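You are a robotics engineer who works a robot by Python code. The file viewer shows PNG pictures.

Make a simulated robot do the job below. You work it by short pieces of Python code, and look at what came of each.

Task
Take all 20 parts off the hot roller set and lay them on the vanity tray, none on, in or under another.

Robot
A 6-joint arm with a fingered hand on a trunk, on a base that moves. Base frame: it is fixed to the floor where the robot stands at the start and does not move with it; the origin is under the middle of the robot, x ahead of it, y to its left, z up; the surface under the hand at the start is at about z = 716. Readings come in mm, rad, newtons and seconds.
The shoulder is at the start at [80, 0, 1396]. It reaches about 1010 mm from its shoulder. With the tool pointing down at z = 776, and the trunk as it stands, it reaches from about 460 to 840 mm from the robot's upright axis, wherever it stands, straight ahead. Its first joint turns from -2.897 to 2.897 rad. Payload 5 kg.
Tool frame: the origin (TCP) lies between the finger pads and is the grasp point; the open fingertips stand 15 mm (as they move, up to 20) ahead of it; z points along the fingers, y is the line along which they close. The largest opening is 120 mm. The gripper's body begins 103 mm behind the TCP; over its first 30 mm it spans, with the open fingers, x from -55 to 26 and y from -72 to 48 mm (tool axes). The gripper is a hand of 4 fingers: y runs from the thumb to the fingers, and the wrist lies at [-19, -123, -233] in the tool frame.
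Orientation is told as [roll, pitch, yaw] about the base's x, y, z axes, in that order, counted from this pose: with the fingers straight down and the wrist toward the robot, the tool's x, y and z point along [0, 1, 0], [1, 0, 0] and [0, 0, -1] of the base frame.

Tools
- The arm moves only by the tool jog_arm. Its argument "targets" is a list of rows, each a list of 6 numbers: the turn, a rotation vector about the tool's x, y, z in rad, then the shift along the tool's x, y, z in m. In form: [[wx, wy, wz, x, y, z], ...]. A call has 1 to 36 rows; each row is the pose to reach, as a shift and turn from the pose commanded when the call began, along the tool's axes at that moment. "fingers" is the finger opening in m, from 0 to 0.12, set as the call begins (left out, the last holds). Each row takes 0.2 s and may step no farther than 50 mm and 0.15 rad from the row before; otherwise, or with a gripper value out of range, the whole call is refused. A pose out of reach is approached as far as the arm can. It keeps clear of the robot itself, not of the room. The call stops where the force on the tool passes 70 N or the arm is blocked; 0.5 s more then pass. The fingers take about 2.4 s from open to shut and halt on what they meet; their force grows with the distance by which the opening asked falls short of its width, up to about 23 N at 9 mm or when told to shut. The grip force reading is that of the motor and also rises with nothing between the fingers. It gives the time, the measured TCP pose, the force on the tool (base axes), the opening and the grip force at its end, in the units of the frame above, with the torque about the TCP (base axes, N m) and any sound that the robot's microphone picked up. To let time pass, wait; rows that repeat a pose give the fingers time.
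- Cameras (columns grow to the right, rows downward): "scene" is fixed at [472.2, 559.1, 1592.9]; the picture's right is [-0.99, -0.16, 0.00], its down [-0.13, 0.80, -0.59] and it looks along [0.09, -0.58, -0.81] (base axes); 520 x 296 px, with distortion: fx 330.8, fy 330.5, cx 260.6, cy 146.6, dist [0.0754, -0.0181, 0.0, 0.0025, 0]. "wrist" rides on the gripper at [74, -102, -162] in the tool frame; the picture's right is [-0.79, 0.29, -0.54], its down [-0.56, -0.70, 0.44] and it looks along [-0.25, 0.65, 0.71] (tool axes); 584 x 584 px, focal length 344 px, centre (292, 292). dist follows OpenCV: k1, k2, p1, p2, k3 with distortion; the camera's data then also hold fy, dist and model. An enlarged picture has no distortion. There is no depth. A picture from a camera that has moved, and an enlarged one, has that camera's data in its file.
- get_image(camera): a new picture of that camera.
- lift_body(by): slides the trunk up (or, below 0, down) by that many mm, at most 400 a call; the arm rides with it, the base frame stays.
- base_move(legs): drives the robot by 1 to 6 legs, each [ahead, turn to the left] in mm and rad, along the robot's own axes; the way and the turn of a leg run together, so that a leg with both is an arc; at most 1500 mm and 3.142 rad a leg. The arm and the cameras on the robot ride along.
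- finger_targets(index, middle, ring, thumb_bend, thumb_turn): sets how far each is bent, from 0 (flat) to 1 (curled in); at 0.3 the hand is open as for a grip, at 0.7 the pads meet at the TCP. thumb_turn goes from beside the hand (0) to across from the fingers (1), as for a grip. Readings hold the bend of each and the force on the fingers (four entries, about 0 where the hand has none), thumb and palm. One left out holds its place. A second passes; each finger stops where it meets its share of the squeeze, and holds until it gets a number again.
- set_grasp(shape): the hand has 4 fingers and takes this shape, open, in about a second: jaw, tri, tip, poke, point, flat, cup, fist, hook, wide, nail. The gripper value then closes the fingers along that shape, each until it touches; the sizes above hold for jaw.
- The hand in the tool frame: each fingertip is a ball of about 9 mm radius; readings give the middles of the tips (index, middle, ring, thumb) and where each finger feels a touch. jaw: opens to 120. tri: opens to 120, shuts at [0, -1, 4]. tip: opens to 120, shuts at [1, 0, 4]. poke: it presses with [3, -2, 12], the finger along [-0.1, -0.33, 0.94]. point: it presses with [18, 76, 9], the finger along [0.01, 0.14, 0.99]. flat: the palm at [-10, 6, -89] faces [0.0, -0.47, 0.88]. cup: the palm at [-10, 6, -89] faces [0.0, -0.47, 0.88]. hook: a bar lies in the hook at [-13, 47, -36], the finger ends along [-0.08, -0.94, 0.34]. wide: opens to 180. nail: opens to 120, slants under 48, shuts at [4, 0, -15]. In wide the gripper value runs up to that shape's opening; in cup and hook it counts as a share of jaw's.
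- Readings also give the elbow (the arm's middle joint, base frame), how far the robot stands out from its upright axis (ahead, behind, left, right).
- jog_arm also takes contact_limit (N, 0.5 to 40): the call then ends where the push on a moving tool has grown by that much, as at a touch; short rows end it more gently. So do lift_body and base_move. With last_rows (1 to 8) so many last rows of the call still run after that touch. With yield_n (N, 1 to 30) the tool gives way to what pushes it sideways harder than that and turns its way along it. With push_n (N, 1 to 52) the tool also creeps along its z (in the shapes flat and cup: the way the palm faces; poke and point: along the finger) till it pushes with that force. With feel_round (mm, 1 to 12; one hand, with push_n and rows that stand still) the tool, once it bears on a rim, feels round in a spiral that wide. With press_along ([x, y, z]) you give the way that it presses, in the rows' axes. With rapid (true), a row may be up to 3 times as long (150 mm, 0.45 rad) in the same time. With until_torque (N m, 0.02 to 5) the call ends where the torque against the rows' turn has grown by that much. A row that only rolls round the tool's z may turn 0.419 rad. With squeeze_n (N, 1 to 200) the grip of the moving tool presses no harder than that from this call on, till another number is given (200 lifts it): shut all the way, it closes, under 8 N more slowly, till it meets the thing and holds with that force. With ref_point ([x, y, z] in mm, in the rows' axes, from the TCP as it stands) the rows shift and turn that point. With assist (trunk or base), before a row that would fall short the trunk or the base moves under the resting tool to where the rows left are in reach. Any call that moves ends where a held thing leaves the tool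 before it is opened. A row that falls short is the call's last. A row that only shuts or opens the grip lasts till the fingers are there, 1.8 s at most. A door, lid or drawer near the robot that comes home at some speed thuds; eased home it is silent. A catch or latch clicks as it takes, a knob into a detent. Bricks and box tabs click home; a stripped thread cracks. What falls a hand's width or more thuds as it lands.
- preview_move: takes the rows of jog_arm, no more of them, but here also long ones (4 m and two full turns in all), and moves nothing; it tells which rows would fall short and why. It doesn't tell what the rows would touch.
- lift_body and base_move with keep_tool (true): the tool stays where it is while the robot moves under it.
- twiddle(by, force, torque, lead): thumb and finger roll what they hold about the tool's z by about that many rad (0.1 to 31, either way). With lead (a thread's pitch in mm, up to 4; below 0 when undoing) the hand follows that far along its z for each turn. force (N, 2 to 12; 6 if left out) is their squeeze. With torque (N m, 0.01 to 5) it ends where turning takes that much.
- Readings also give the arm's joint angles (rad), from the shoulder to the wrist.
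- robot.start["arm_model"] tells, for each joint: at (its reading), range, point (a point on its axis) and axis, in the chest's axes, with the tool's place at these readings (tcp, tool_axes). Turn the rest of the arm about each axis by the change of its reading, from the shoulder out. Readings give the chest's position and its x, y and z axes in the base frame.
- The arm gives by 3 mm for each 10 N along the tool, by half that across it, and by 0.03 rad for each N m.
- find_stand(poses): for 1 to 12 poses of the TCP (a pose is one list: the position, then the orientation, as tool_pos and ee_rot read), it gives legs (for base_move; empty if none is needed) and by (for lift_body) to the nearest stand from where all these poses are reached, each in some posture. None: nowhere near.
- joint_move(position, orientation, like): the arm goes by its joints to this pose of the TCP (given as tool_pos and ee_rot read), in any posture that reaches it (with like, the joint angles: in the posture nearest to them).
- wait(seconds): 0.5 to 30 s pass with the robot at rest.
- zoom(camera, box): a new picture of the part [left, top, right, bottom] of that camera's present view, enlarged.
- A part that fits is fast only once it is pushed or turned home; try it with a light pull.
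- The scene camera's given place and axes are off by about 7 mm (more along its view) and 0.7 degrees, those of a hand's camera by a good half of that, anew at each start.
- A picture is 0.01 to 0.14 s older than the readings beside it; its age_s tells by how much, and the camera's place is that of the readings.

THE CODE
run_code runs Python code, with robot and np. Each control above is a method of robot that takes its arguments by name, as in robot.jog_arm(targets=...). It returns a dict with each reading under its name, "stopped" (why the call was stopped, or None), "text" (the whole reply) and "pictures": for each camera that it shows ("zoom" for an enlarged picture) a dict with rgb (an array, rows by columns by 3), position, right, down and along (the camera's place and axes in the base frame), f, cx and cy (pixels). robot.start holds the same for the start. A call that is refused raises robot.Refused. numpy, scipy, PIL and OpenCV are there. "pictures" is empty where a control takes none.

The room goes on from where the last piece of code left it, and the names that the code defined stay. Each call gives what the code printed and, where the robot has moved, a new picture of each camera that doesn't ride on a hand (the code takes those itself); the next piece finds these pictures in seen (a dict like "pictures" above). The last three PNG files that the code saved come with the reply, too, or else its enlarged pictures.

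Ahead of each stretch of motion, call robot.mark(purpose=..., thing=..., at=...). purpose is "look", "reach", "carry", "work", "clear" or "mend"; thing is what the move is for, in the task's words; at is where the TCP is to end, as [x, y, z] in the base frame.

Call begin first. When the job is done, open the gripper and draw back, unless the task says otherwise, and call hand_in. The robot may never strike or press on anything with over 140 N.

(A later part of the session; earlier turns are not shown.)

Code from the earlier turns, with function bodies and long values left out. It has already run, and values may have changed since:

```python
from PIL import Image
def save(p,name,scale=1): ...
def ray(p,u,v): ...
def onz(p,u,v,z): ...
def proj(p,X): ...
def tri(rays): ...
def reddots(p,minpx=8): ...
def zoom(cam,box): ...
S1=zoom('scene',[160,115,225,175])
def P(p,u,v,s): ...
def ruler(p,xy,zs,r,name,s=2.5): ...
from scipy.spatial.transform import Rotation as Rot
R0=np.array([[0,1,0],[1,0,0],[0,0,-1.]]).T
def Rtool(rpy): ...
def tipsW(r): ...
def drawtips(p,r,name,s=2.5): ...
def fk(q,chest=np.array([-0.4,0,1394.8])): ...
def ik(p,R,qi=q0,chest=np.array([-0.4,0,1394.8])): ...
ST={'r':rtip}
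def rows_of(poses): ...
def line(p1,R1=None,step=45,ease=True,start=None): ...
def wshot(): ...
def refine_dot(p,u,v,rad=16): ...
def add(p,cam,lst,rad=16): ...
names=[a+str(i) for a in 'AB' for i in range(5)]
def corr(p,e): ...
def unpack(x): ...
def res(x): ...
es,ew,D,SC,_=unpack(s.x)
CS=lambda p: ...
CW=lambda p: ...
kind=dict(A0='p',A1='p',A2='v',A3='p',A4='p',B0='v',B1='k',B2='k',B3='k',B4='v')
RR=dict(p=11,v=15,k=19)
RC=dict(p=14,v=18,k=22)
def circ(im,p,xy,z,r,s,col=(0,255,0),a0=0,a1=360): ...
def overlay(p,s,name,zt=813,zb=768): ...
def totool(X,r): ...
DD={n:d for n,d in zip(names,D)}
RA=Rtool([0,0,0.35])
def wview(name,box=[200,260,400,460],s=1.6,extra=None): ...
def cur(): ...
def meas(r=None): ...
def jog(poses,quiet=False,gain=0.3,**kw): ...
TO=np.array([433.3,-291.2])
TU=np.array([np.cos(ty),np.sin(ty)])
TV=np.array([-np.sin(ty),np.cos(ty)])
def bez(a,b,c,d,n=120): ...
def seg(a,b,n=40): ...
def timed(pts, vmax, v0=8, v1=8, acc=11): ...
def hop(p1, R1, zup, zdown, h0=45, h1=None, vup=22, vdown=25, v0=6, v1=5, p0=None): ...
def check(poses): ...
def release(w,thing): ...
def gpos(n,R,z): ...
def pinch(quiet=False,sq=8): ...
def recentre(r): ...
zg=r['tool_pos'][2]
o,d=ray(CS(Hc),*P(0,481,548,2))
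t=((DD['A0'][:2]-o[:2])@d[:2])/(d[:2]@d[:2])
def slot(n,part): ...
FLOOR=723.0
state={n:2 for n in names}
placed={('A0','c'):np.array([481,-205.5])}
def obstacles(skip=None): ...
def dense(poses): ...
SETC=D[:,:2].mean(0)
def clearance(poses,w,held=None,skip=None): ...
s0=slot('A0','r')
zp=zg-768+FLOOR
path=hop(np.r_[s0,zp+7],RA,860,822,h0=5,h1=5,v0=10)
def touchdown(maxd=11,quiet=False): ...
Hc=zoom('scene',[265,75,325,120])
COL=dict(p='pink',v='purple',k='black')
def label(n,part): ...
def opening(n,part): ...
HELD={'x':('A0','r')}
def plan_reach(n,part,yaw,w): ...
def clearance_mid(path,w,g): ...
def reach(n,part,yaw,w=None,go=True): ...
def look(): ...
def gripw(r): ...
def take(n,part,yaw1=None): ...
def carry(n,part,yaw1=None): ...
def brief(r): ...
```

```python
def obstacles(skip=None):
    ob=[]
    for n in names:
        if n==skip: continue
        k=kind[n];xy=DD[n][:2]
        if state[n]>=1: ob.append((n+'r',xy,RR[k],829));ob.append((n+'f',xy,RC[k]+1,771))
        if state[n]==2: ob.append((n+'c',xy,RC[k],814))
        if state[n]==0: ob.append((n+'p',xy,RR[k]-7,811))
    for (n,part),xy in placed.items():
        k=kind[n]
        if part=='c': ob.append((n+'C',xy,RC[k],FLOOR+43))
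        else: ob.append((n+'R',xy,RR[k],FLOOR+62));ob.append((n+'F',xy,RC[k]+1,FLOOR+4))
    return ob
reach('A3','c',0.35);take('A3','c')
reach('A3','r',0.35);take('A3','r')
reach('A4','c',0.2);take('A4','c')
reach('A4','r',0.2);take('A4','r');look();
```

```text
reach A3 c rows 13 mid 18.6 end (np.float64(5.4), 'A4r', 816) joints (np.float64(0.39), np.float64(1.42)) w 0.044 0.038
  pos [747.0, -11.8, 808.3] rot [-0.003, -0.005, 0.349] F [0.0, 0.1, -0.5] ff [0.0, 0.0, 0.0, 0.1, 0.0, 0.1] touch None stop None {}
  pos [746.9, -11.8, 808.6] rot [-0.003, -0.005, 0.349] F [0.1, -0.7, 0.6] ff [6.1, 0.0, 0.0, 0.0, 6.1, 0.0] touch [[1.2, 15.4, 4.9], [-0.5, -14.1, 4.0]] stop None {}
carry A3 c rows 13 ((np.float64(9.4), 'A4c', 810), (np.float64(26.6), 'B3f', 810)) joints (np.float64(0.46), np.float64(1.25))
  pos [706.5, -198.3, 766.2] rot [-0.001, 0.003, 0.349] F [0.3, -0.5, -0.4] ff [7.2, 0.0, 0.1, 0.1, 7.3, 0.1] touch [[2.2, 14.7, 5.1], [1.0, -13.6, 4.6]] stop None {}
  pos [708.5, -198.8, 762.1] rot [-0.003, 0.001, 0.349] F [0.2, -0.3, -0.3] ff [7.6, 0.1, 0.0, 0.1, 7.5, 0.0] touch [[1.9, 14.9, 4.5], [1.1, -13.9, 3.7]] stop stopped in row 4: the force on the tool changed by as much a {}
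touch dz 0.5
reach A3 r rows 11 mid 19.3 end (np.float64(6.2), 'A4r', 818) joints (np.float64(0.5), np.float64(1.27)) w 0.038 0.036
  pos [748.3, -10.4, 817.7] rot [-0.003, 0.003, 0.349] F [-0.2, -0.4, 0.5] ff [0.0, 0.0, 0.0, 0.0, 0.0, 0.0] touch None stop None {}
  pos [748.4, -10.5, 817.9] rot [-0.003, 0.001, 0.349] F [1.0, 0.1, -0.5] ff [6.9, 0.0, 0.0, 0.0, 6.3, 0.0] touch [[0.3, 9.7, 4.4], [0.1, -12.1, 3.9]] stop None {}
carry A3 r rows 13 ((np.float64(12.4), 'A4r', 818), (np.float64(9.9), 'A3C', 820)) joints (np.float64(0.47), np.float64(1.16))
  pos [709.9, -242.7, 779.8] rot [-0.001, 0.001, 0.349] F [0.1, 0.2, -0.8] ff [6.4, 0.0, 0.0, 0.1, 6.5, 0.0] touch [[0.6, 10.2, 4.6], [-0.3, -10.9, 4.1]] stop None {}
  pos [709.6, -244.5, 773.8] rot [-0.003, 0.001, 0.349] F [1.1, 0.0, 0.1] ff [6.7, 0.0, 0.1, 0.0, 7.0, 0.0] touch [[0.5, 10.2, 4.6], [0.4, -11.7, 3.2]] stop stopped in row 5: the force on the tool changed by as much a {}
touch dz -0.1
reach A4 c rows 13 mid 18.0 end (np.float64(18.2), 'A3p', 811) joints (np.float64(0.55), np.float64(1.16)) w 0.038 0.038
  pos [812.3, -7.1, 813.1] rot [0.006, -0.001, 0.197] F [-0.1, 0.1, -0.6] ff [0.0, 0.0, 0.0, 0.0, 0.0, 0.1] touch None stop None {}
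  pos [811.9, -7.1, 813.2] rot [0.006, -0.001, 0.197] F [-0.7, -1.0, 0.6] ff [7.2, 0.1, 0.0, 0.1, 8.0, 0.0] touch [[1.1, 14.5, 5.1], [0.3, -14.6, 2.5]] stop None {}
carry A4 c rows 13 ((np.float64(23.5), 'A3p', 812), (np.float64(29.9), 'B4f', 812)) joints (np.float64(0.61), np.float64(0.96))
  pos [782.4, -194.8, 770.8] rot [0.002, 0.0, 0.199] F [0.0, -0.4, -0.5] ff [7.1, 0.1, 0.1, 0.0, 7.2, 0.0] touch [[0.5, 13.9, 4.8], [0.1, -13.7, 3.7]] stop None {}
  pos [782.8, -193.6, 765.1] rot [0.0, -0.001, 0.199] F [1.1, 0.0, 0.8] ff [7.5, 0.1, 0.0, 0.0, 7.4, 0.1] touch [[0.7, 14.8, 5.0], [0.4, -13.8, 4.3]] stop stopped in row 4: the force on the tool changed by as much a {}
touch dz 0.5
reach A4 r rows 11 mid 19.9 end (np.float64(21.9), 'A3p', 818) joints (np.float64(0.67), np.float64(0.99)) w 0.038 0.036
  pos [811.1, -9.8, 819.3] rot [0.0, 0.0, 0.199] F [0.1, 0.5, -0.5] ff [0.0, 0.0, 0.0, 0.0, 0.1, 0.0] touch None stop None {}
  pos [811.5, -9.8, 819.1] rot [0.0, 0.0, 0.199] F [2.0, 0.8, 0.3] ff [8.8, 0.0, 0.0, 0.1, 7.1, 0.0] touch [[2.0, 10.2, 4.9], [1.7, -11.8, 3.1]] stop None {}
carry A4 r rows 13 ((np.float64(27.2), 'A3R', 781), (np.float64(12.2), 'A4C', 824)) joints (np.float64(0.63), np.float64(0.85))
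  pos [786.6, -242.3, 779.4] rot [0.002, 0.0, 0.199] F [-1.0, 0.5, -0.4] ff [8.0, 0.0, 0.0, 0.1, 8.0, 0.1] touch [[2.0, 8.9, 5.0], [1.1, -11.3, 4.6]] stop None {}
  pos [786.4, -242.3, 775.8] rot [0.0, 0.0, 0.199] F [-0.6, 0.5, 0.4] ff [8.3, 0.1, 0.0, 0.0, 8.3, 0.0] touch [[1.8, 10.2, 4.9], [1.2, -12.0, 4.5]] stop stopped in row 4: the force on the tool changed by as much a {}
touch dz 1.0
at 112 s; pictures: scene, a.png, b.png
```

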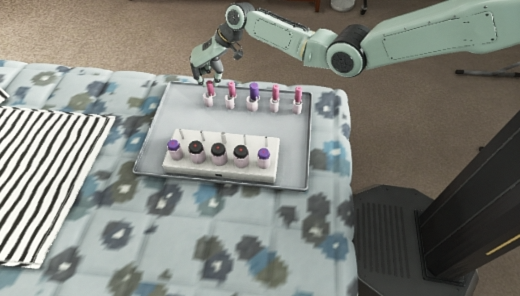

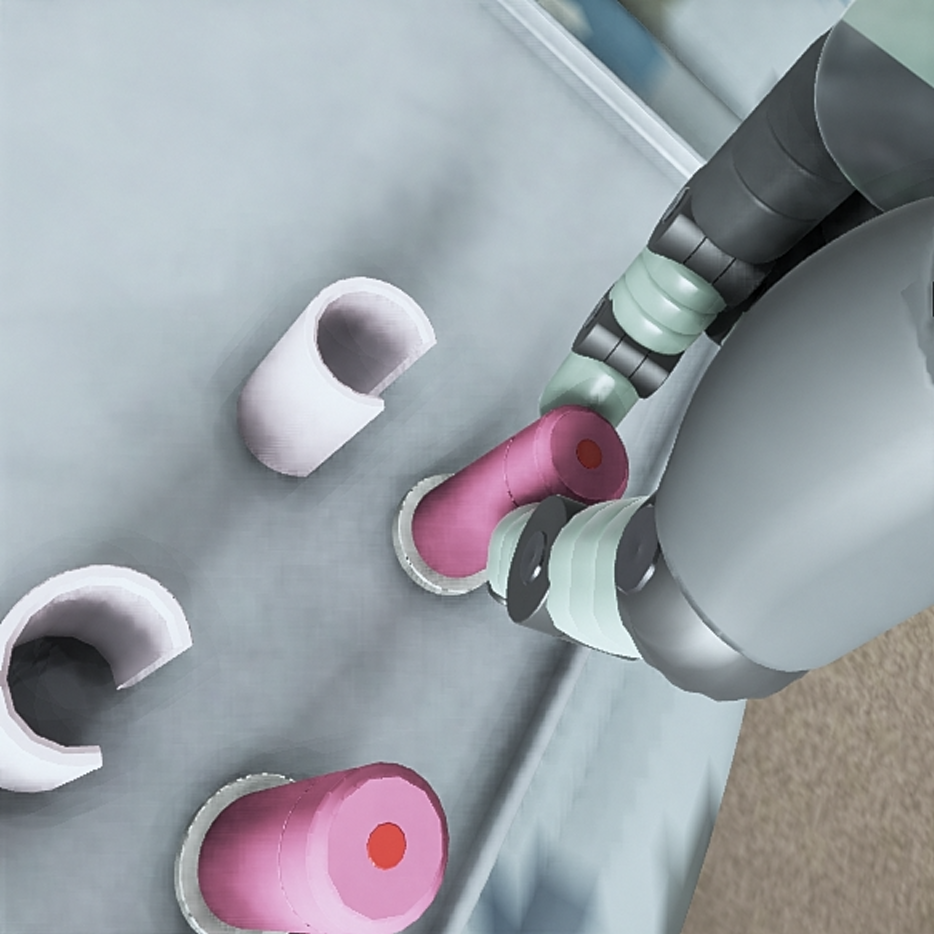

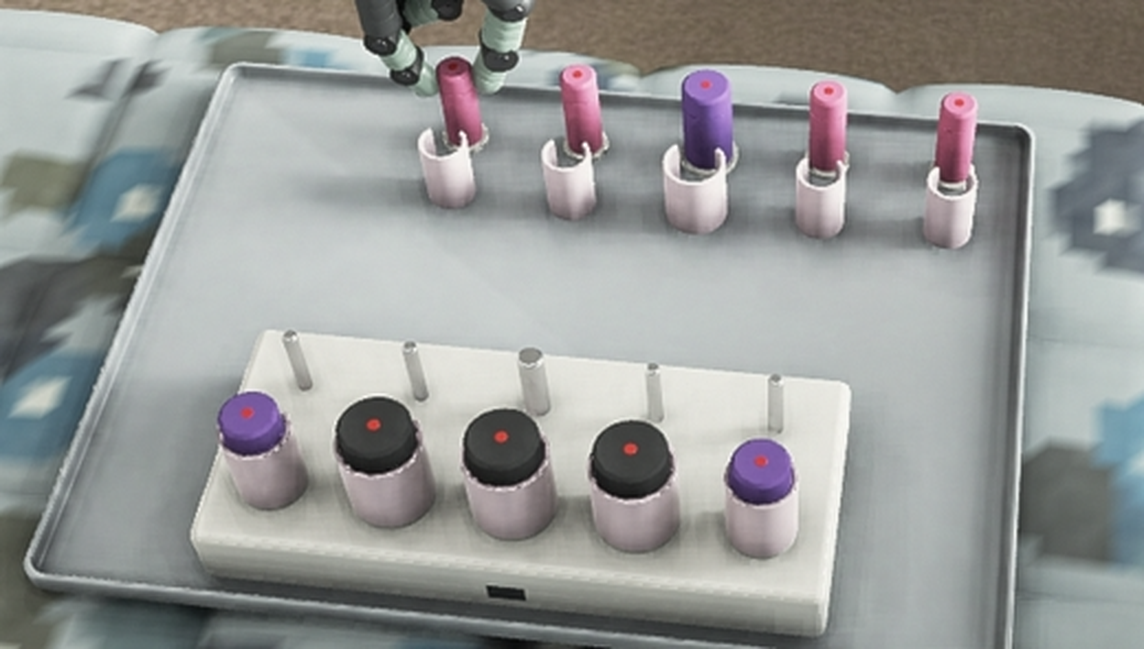

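```python
OFFX={'x':-0.7}
def gpos(n,R,z):
    return np.r_[DD[n][:2],z]+R[:,1]*0.9+R[:,0]*OFFX['x']
old=ST['cmd'];st0=dict(state)
OFFX['x']=0.5
for i in range(5):
    n='B%d'%i
    for part in 'cr':
        out=[]
        for yaw in (0.35,0.45,0.52,0.58,0.64):
            R=Rtool([0,0,yaw]);g=gpos(n,R,811.5 if part=='c' else 817.5);ST['cmd']=(np.r_[g[:2],849],R)
            w=2*(RC if part=='c' else RR)[kind[n]]+(9 if part=='c' else 11)
            c=clearance([(g,R)],w+1,None,n)[0];out.append((yaw,float(c[0]),c[1]))
        print(n,part,out)
    state[n]=0
ST['cmd']=old;state.update(st0)
H=zoom('scene',[160,115,285,180]);overlay(CS(H),2.5,'a.png',zt=814)
```

```text
B0 c [(0.35, -3.4, 'B1r'), (0.45, 0.3, 'B1r'), (0.52, 3.1, 'B1r'), (0.58, 5.5, 'B1r'), (0.64, 8.1, 'B1r')]
B0 r [(0.35, -1.9, 'B1r'), (0.45, 1.4, 'B1r'), (0.52, 3.9, 'B1r'), (0.58, 6.3, 'B1r'), (0.64, 8.6, 'B1r')]
B1 c [(0.35, -5.7, 'B2r'), (0.45, -1.5, 'B2r'), (0.52, 1.7, 'B2r'), (0.58, 4.5, 'B2r'), (0.64, 7.0, 'B2c')]
B1 r [(0.35, -4.4, 'B2r'), (0.45, -0.5, 'B2r'), (0.52, 2.4, 'B2r'), (0.58, 5.1, 'B2r'), (0.64, 7.7, 'B2r')]
B2 c [(0.35, -5.8, 'B3r'), (0.45, -1.5, 'B3r'), (0.52, 1.7, 'B3r'), (0.58, 4.5, 'B3r'), (0.64, 7.0, 'B3c')]
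B2 r [(0.35, -4.5, 'B3r'), (0.45, -0.6, 'B3r'), (0.52, 2.4, 'B3r'), (0.58, 5.0, 'B3r'), (0.64, 7.7, 'B3r')]
B3 c [(0.35, -1.8, 'B4r'), (0.45, 2.4, 'B4r'), (0.52, 5.6, 'B4r'), (0.58, 8.4, 'B4r'), (0.64, 10.9, 'B4c')]
B3 r [(0.35, -0.6, 'B4r'), (0.45, 3.3, 'B4r'), (0.52, 6.3, 'B4r'), (0.58, 8.9, 'B4r'), (0.64, 11.6, 'B4r')]
B4 c [(0.35, 10.6, 'B3p'), (0.45, 12.9, 'B3p'), (0.52, 14.8, 'B3p'), (0.58, 16.5, 'B3p'), (0.64, 18.4, 'B3p')]
B4 r [(0.35, 15.3, 'B3p'), (0.45, 17.2, 'B3p'), (0.52, 18.6, 'B3p'), (0.58, 19.9, 'B3p'), (0.64, 21.4, 'B3p')]
at 112 s; pictures: a.png
```

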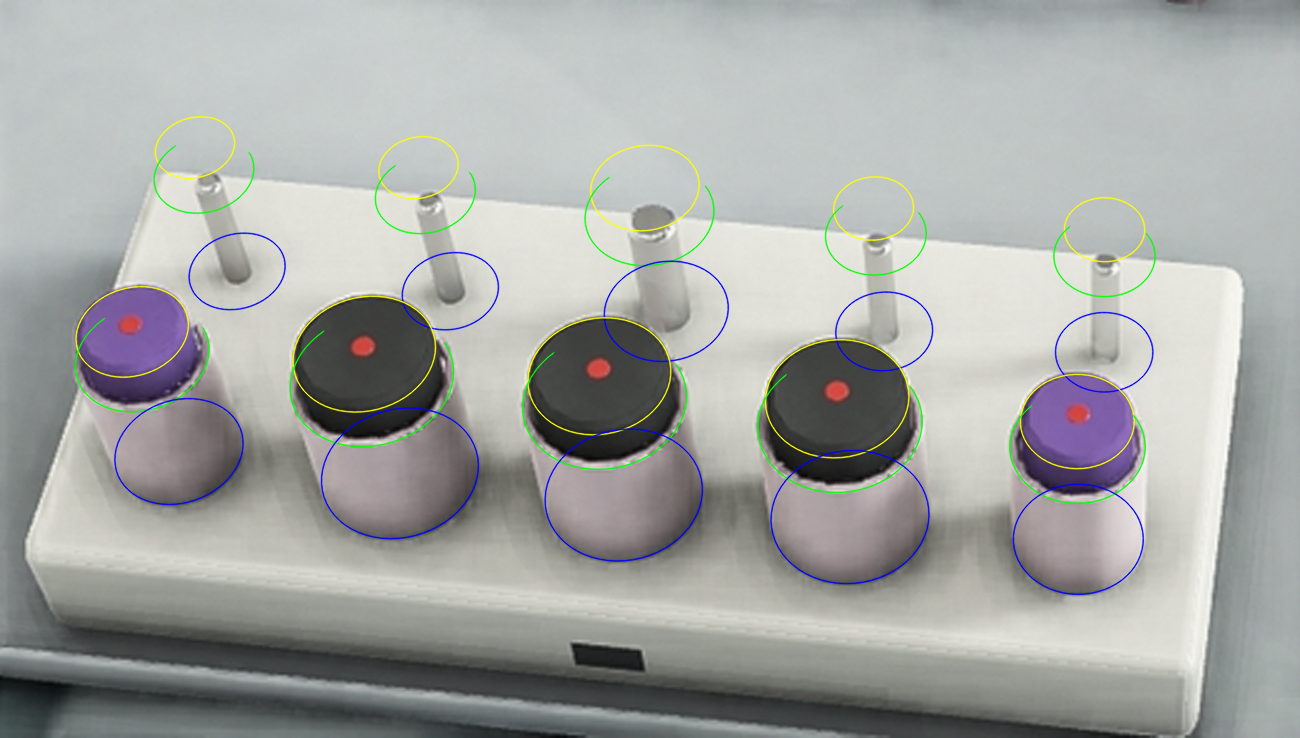

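```python
_cl=clearance
def clearance(poses,w,held=None,skip=None):
    best,bh=_cl(poses,w,held,skip)
    if held:
        rh,off=held
        for p,R in dense(poses):
            e=p[:2]-SETC
            if skip and np.linalg.norm(p[:2]-DD[skip][:2])<5: continue
            dd=np.hypot(max(0,np.hypot(max(0,abs(e@TU)-167),max(0,abs(e@TV)-72))-rh),max(0,p[2]-off-768))
            if dd<bh[0]:bh=(round(dd,1),'set',round(p[2]))
    return best,bh
def opening(n,part): return (2*(RC if part=='c' else RR)[kind[n]]+(9 if part=='c' else 12))/1000
reach('B0','c',0.56)
wview('a.png');H=zoom('scene',[225,120,305,180]);save(H,'b.png',2)
```

```text
reach B0 c rows 15 mid 15.1 end (np.float64(4.5), 'B1r', 816) joints (np.float64(0.29), np.float64(0.87)) w 0.045 0.045
  pos [554.4, 47.9, 809.3] rot [0.001, 0.0, 0.562] F [-0.3, 0.2, 0.5] ff [0.0, 0.0, 0.0, 0.0, 0.1, 0.0] touch None stop None {}
at 117 s; pictures: scene, a.png, b.png
```

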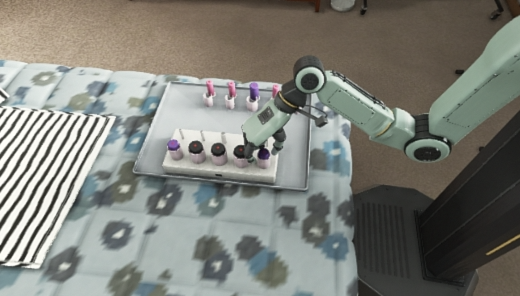

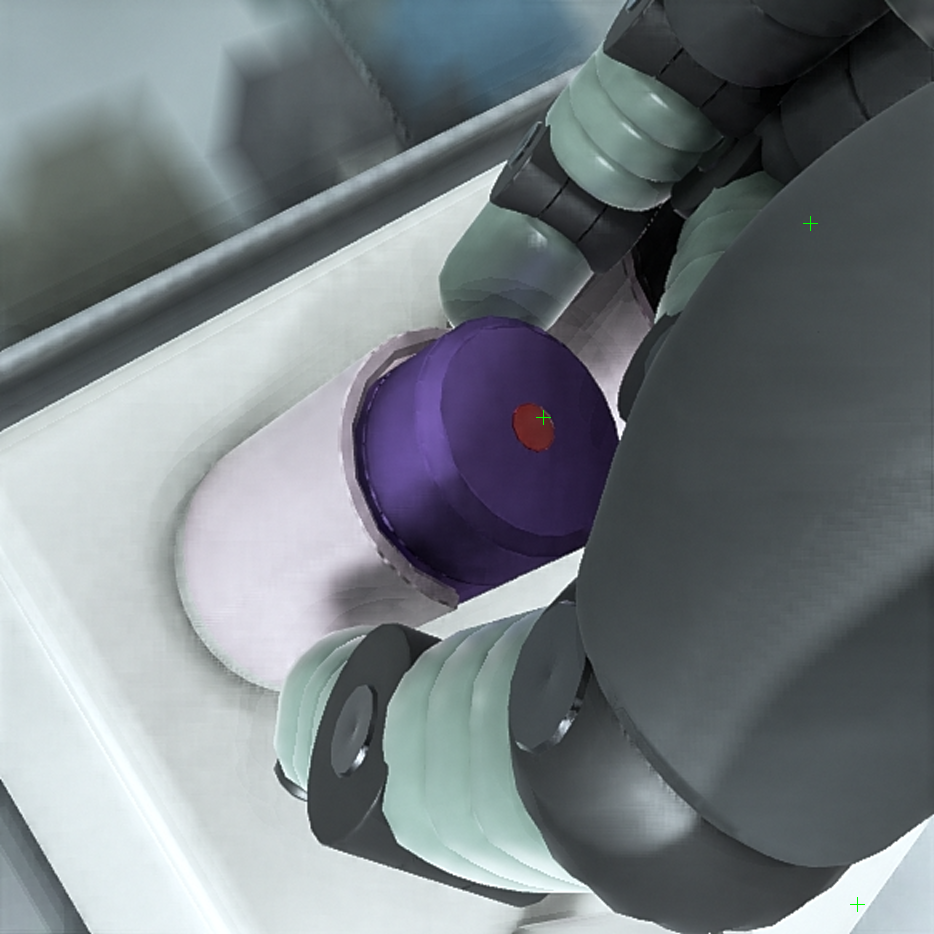

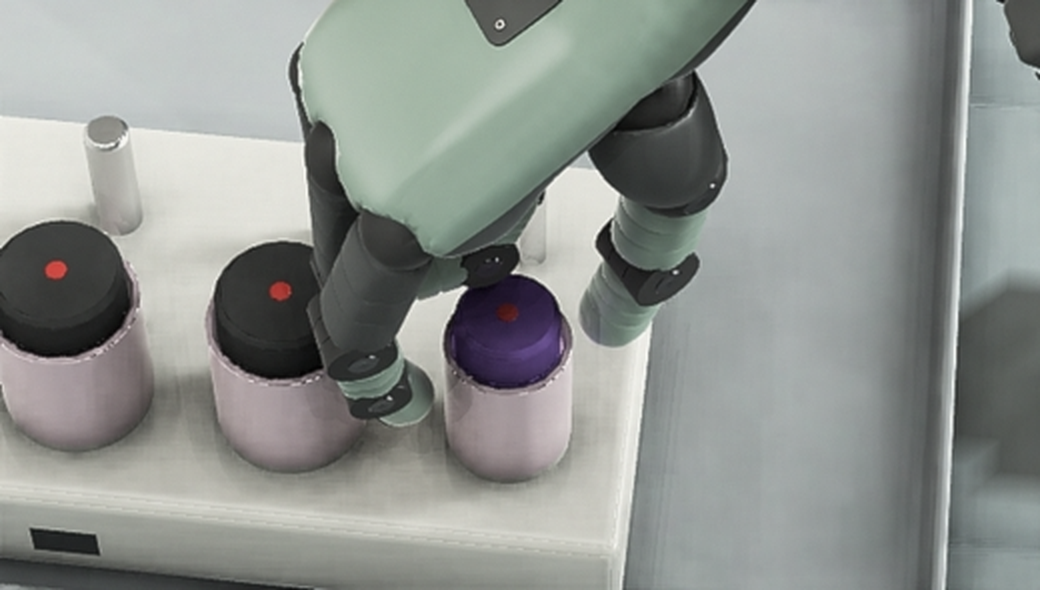

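```python
take('B0','c')
reach('B0','r',0.56);take('B0','r')
reach('B1','c',0.58)
wview('a.png');H=zoom('scene',[190,75,325,180]);save(H,'b.png',2.4)
```

```text
pos [554.4, 47.9, 809.7] rot [-0.001, 0.0, 0.562] F [-0.8, 0.1, -0.1] ff [7.0, 0.0, 0.0, 0.0, 7.0, 0.1] touch [[1.4, 17.9, 5.5], [0.1, -18.8, 3.2]] stop None {}
carry B0 c rows 13 ((np.float64(6.1), 'B1c', 810), (np.float64(19.0), 'A0C', 778)) joints (np.float64(0.13), np.float64(1.95))
  pos [478.7, -152.9, 767.9] rot [0.001, -0.002, 0.562] F [0.6, 0.0, -0.5] ff [7.1, 0.0, 0.1, 0.0, 7.2, 0.0] touch [[1.1, 17.7, 5.1], [-0.3, -17.4, 3.4]] stop None {}
  pos [478.1, -154.2, 762.3] rot [-0.001, -0.002, 0.562] F [-0.7, -0.3, 1.3] ff [7.5, 0.0, 0.1, 0.0, 7.5, 0.0] touch [[1.4, 18.3, 4.9], [-0.4, -18.1, 3.2]] stop stopped in row 4: the force on the tool changed by as much a {}
touch dz 0.0
reach B0 r rows 11 mid 16.1 end (np.float64(5.1), 'B1r', 818) joints (np.float64(0.17), np.float64(1.97)) w 0.045 0.042
  pos [552.2, 47.5, 818.1] rot [-0.001, 0.0, 0.562] F [0.6, 0.2, -0.4] ff [0.1, 0.0, 0.1, 0.0, 0.1, 0.1] touch None stop None {}
  pos [553.5, 47.2, 819.5] rot [-0.001, -0.002, 0.562] F [1.8, 1.0, 0.5] ff [8.1, 0.1, 0.0, 0.1, 6.5, 0.0] touch [[1.4, 13.9, 5.9], [-0.1, -16.0, 3.7]] stop None {}
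carry B0 r rows 11 ((np.float64(8.3), 'B1r', 818), (np.float64(15.2), 'A0p', 875)) joints (np.float64(0.16), np.float64(2.07))
  pos [475.3, -100.2, 782.6] rot [0.003, 0.002, 0.562] F [0.8, -0.7, 0.0] ff [6.9, 0.0, 0.0, 0.1, 7.1, 0.0] touch [[0.9, 13.7, 5.9], [0.1, -16.0, 3.5]] stop None {}
  pos [475.4, -98.4, 776.9] rot [0.003, 0.002, 0.562] F [0.3, 0.0, 0.5] ff [7.6, 0.0, 0.0, 0.0, 7.5, 0.1] touch [[1.5, 13.1, 6.5], [0.4, -17.0, 4.2]] stop stopped in row 5: the force on the tool changed by as much a {}
touch dz 2.1
reach B1 c rows 12 mid 15.8 end (np.float64(4.4), 'B2c', 811) joints (np.float64(0.19), np.float64(1.86)) w 0.053 0.053
  pos [617.8, 50.3, 810.2] rot [0.006, -0.003, 0.58] F [0.0, -0.4, 0.6] ff [0.0, 0.0, 0.0, 0.1, 0.1, 0.1] touch None stop None {}
at 137 s; pictures: scene, a.png, b.png
```

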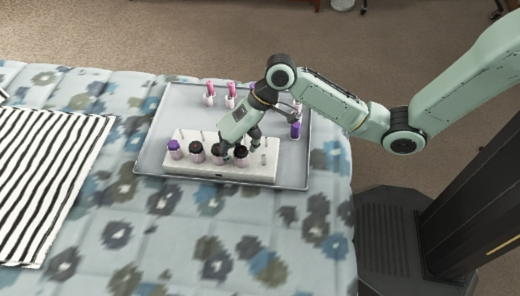

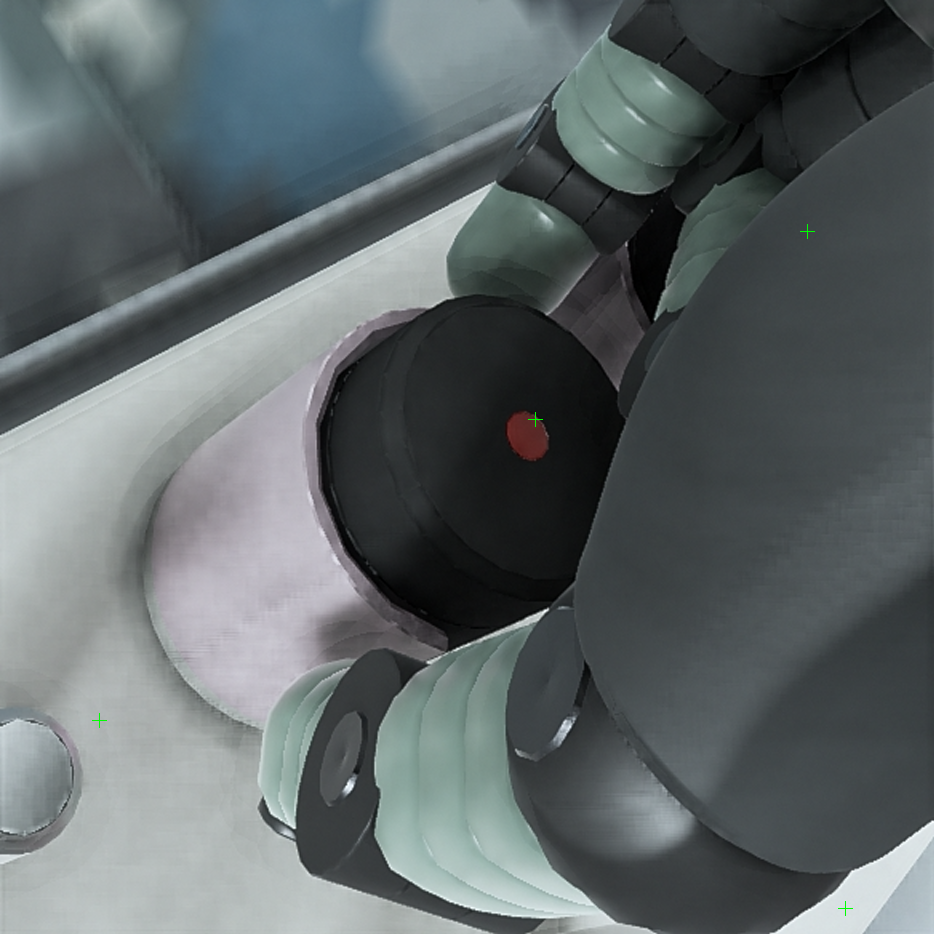

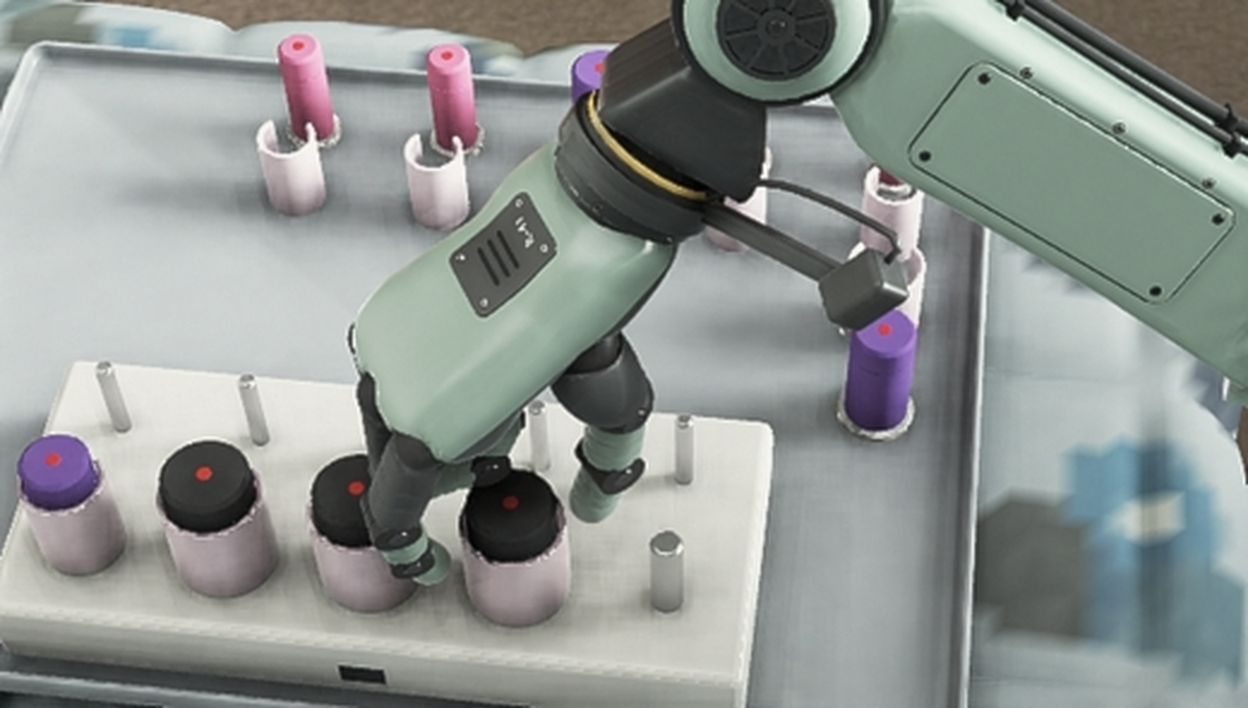

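```python
take('B1','c')
reach('B1','r',0.58);take('B1','r');look();
```

```text
pos [618.0, 50.2, 810.4] rot [0.006, -0.005, 0.58] F [-0.3, 0.3, 0.0] ff [6.8, 0.1, 0.0, 0.0, 7.4, 0.1] touch [[0.9, 21.6, 4.6], [-0.7, -22.3, 3.2]] stop None {}
carry B1 c rows 13 ((np.float64(5.7), 'B2r', 814), (np.float64(15.4), 'A1C', 769)) joints (np.float64(0.2), np.float64(1.77))
  pos [555.2, -150.4, 767.3] rot [0.0, -0.003, 0.58] F [0.3, 0.1, 0.2] ff [6.9, 0.1, 0.0, 0.1, 6.9, 0.0] touch [[-0.3, 21.9, 4.7], [-0.9, -22.8, 3.1]] stop None {}
  pos [556.1, -150.8, 762.7] rot [-0.002, -0.003, 0.58] F [0.8, -0.1, 0.7] ff [7.0, 0.0, 0.1, 0.0, 7.0, 0.1] touch [[0.4, 21.8, 6.1], [-1.6, -22.9, 3.2]] stop stopped in row 4: the force on the tool changed by as much a {}
touch dz -0.1
reach B1 r rows 11 mid 16.2 end (np.float64(4.8), 'B2r', 818) joints (np.float64(0.25), np.float64(1.78)) w 0.053 0.05
  pos [616.1, 50.0, 817.4] rot [0.0, -0.003, 0.58] F [-0.3, -0.2, 0.3] ff [0.0, 0.1, 0.1, 0.0, 0.0, 0.0] touch None stop None {}
  pos [616.4, 50.1, 817.7] rot [-0.002, -0.003, 0.58] F [1.0, -0.2, 0.1] ff [7.1, 0.1, 0.0, 0.0, 7.3, 0.0] touch [[0.1, 18.2, 6.0], [-0.3, -19.0, 3.4]] stop None {}
carry B1 r rows 12 ((np.float64(7.2), 'B2r', 817), (np.float64(10.0), 'B1C', 809)) joints (np.float64(0.21), np.float64(1.88))
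  pos [550.3, -96.3, 779.9] rot [0.003, 0.004, 0.582] F [-0.6, -0.3, -1.0] ff [7.5, 0.0, 0.0, 0.2, 7.5, 0.1] touch [[-0.5, 18.9, 6.3], [-0.1, -18.5, 3.6]] stop None {}
  pos [551.8, -94.2, 773.6] rot [0.003, 0.002, 0.582] F [-0.2, 0.4, -1.0] ff [7.5, 0.0, 0.1, 0.0, 7.4, 0.0] touch [[-0.3, 17.6, 5.8], [0.2, -20.1, 4.6]] stop stopped in row 4: the force on the tool changed by as much a {}
touch dz -0.2
at 154 s; pictures: scene, a.png, b.png
```

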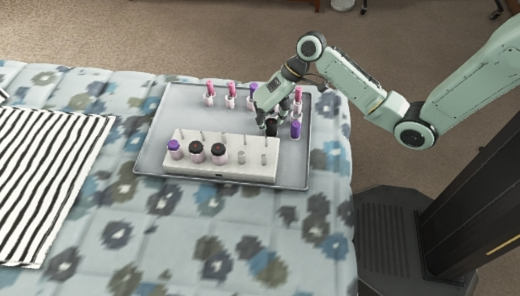

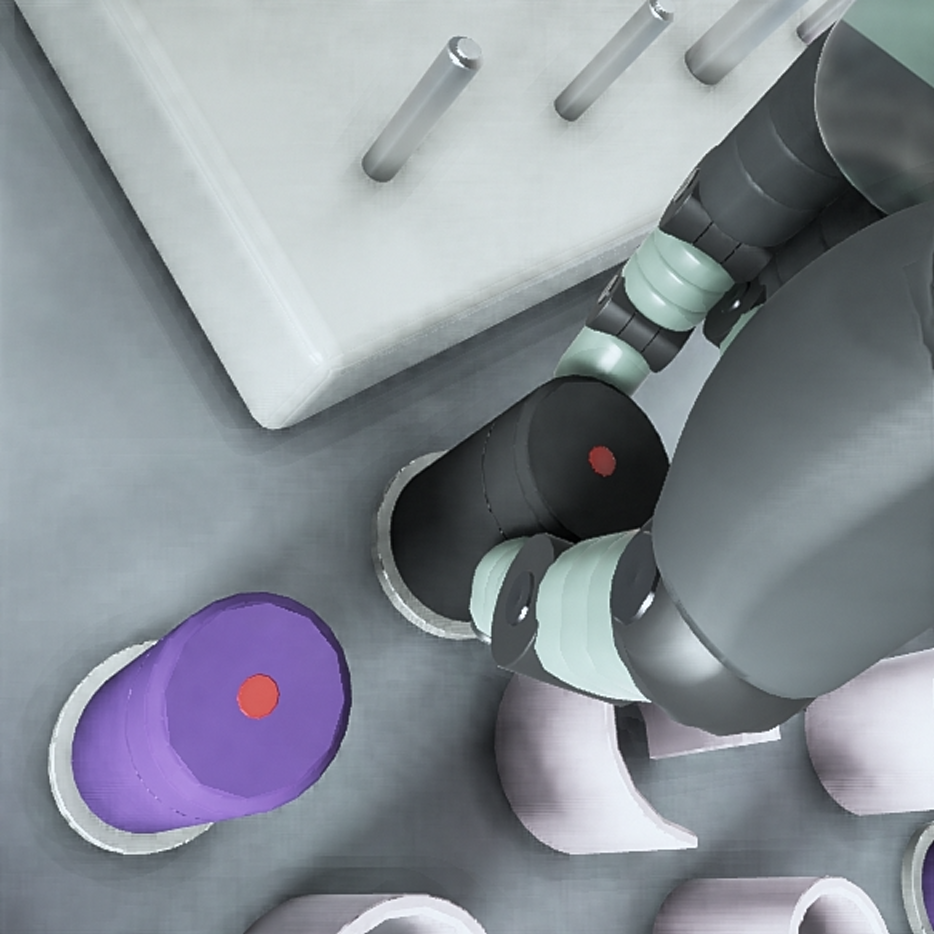

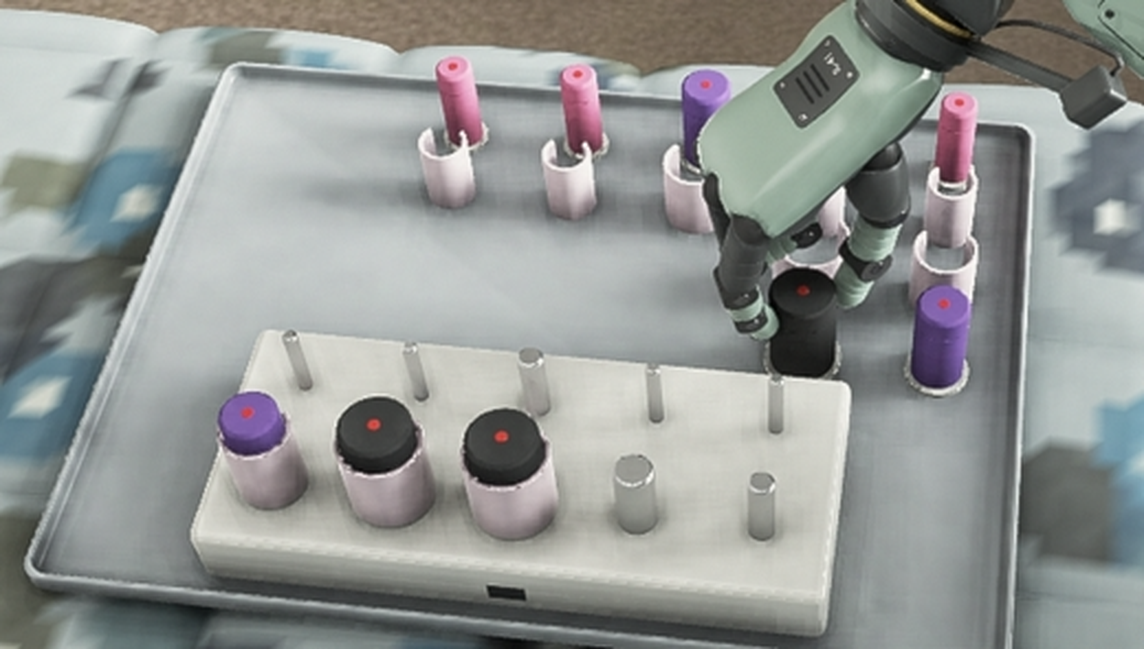

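```python
S3=zoom('scene',[160,115,225,175]);S4=zoom('scene',[195,135,245,175])
Image.fromarray(np.vstack([S1['rgb'],S3['rgb']])).resize((1040,1180),Image.LANCZOS).save('a.png')
overlay(CS(S4),2.5,'b.png',zt=814,zb=771)
print(reddots(S1),reddots(S3))
```

```text
[(np.float64(191.51923076923077), np.float64(51.36538461538461), 52), (np.float64(297.2549019607843), np.float64(60.98039215686274), 51), (np.float64(404.2564102564103), np.float64(70.56410256410257), 39), (np.float64(512.4629629629629), np.float64(80.07407407407408), 54), (np.float64(161.7674418604651), np.float64(138.46511627906978), 43), (np.float64(271.71666666666664), np.float64(148.86666666666667), 60), (np.float64(382.6166666666667), np.float64(159.41666666666666), 60), (np.float64(495.0655737704918), np.float64(169.8360655737705), 61)] [(np.float64(162.25581395348837), np.float64(138.41860465116278), 43), (np.float64(272.03636363636366), np.float64(148.74545454545455), 55), (np.float64(383.0), np.float64(159.0), 55)]
at 154 s; pictures: a.png, b.png
```

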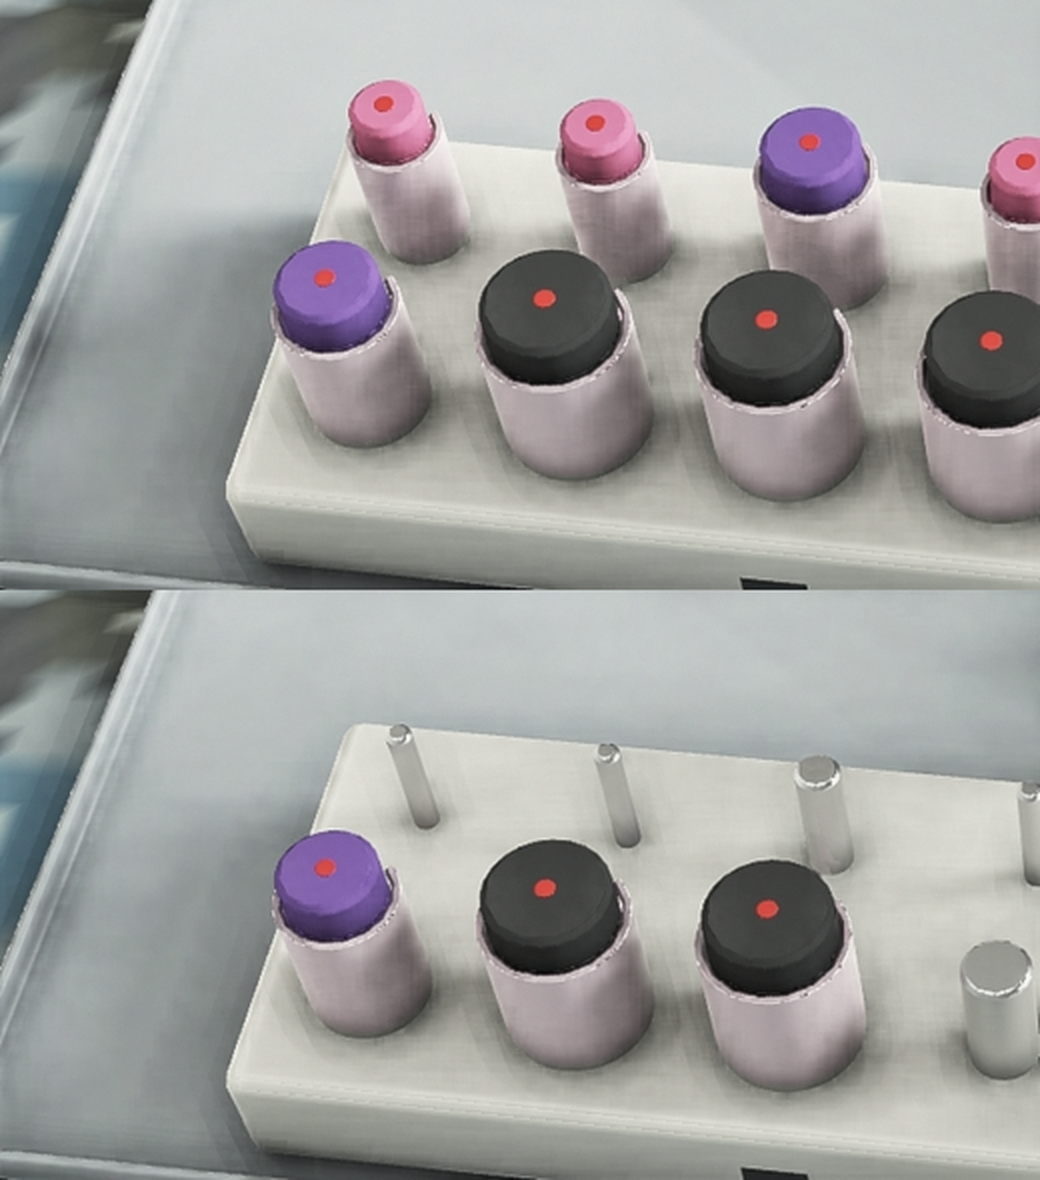

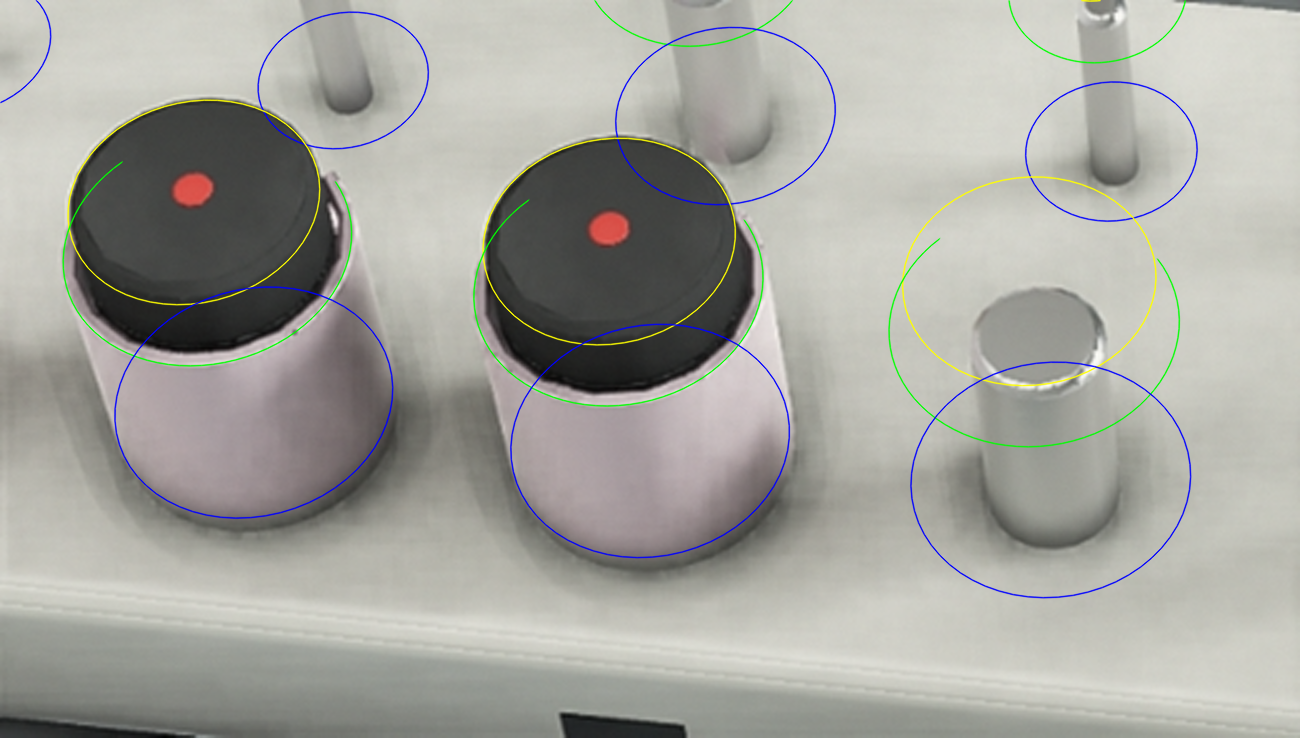

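```python
reach('B2','c',0.58);take('B2','c')
reach('B2','r',0.58);take('B2','r')
reach('B3','c',0.52);take('B3','c')
reach('B3','r',0.52);take('B3','r');look();
```

```text
reach B2 c rows 11 mid 16.0 end (np.float64(4.4), 'B3r', 811) joints (np.float64(0.27), np.float64(1.64)) w 0.053 0.053
  pos [683.6, 50.0, 811.3] rot [-0.001, 0.003, 0.574] F [0.3, -0.3, -0.6] ff [0.1, 0.0, 0.1, 0.1, 0.0, 0.0] touch None stop None {}
  pos [683.3, 50.2, 811.6] rot [-0.001, 0.003, 0.574] F [-1.9, -0.9, 0.8] ff [6.2, 0.0, 0.0, 0.0, 7.3, 0.0] touch [[0.0, 22.1, 5.1], [-0.4, -21.5, 3.5]] stop None {}
carry B2 c rows 13 ((np.float64(4.7), 'B3r', 811), (np.float64(10.9), 'A2C', 779)) joints (np.float64(0.29), np.float64(1.54))
  pos [630.8, -149.4, 770.6] rot [-0.001, 0.003, 0.574] F [-0.2, -0.1, 0.0] ff [6.9, 0.0, 0.0, 0.0, 6.9, 0.0] touch [[-0.3, 23.1, 4.9], [-1.0, -22.4, 3.1]] stop None {}
  pos [631.0, -150.7, 764.9] rot [0.0, 0.002, 0.574] F [0.1, 0.3, -0.6] ff [7.2, 0.0, 0.0, 0.0, 7.2, 0.0] touch [[-0.4, 21.2, 4.7], [-0.2, -21.9, 2.8]] stop stopped in row 5: the force on the tool changed by as much a {}
touch dz 1.4
reach B2 r rows 11 mid 16.3 end (np.float64(4.8), 'B3r', 818) joints (np.float64(0.34), np.float64(1.56)) w 0.053 0.05
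  pos [679.6, 54.5, 817.9] rot [0.001, 0.0, 0.582] F [-0.1, -0.6, 0.5] ff [0.0, 0.0, 0.0, 0.1, 0.0, 0.0] touch None stop None {}
  pos [679.6, 54.4, 817.8] rot [-0.001, 0.0, 0.582] F [0.1, 0.8, 0.1] ff [5.0, 0.0, 0.0, 0.1, 4.8, 0.0] touch [[0.0, 17.6, 4.4], [0.0, -20.1, 4.0]] stop None {}
carry B2 r rows 12 ((np.float64(7.7), 'B3r', 818), (np.float64(12.1), 'A2p', 873)) joints (np.float64(0.3), np.float64(1.65))
  pos [628.9, -92.1, 777.3] rot [0.001, 0.0, 0.582] F [0.3, -0.8, -0.5] ff [6.8, 0.0, 0.0, 0.1, 7.0, 0.0] touch [[-1.2, 18.0, 5.0], [0.3, -18.9, 3.6]] stop None {}
  pos [630.2, -92.1, 774.4] rot [-0.001, 0.0, 0.582] F [0.5, -1.3, 0.4] ff [7.1, 0.0, 0.1, 0.0, 7.0, 0.0] touch [[0.1, 18.0, 5.1], [0.5, -18.8, 4.3]] stop stopped in row 4: the force on the tool changed by as much a {}
touch dz 0.5
reach B3 c rows 11 mid 16.3 end (np.float64(5.5), 'B4r', 811) joints (np.float64(0.37), np.float64(1.41)) w 0.053 0.053
  pos [742.7, 53.9, 812.3] rot [0.002, -0.002, 0.52] F [0.1, 0.6, -0.2] ff [0.0, 0.0, 0.0, 0.1, 0.0, 0.0] touch None stop None {}
  pos [744.0, 54.0, 810.9] rot [0.002, -0.004, 0.52] F [1.0, -0.1, -0.2] ff [7.4, 0.0, 0.0, 0.0, 5.5, 0.1] touch [[-0.1, 21.4, 4.6], [-0.8, -22.7, 3.3]] stop None {}
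carry B3 c rows 13 ((np.float64(7.7), 'B4r', 818), (np.float64(16.0), 'A3C', 779)) joints (np.float64(0.42), np.float64(1.28))
  pos [706.1, -147.1, 768.8] rot [0.001, 0.0, 0.519] F [0.0, 0.3, 0.4] ff [7.4, 0.0, 0.1, 0.0, 7.5, 0.0] touch [[1.4, 20.7, 4.7], [-0.2, -23.4, 3.1]] stop None {}
  pos [704.8, -146.0, 764.5] rot [-0.001, -0.002, 0.519] F [0.4, -0.1, 1.6] ff [7.6, 0.1, 0.1, 0.1, 7.6, 0.0] touch [[1.0, 21.2, 5.1], [0.0, -23.2, 2.6]] stop stopped in row 4: the force on the tool changed by as much a {}
touch dz 1.2
reach B3 r rows 11 mid 16.5 end (np.float64(6.0), 'B4r', 818) joints (np.float64(0.47), np.float64(1.32)) w 0.053 0.05
  pos [747.0, 52.6, 818.1] rot [-0.001, 0.0, 0.519] F [0.2, -0.3, 0.1] ff [0.1, 0.1, 0.1, 0.1, 0.1, 0.1] touch None stop None {}
  pos [747.1, 52.4, 818.4] rot [-0.001, 0.0, 0.519] F [-0.7, 0.1, 1.5] ff [7.4, 0.1, 0.0, 0.0, 7.0, 0.0] touch [[0.5, 18.0, 5.8], [0.9, -20.2, 4.0]] stop None {}
carry B3 r rows 12 ((np.float64(8.0), 'B4r', 818), (np.float64(10.4), 'B3C', 809)) joints (np.float64(0.43), np.float64(1.4))
  pos [703.8, -91.5, 782.0] rot [-0.001, 0.0, 0.521] F [-0.1, 0.4, -0.6] ff [7.2, 0.0, 0.1, 0.0, 7.3, 0.0] touch [[1.2, 17.9, 5.3], [1.6, -20.4, 4.1]] stop None {}
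  pos [704.6, -92.4, 775.9] rot [-0.001, 0.0, 0.519] F [-0.4, 0.2, 0.4] ff [7.7, 0.0, 0.0, 0.0, 7.7, 0.0] touch [[1.5, 18.0, 5.1], [1.5, -19.4, 3.9]] stop stopped in row 4: the force on the tool changed by as much a {}
touch dz 1.7
at 193 s; pictures: scene, a.png, b.png
```

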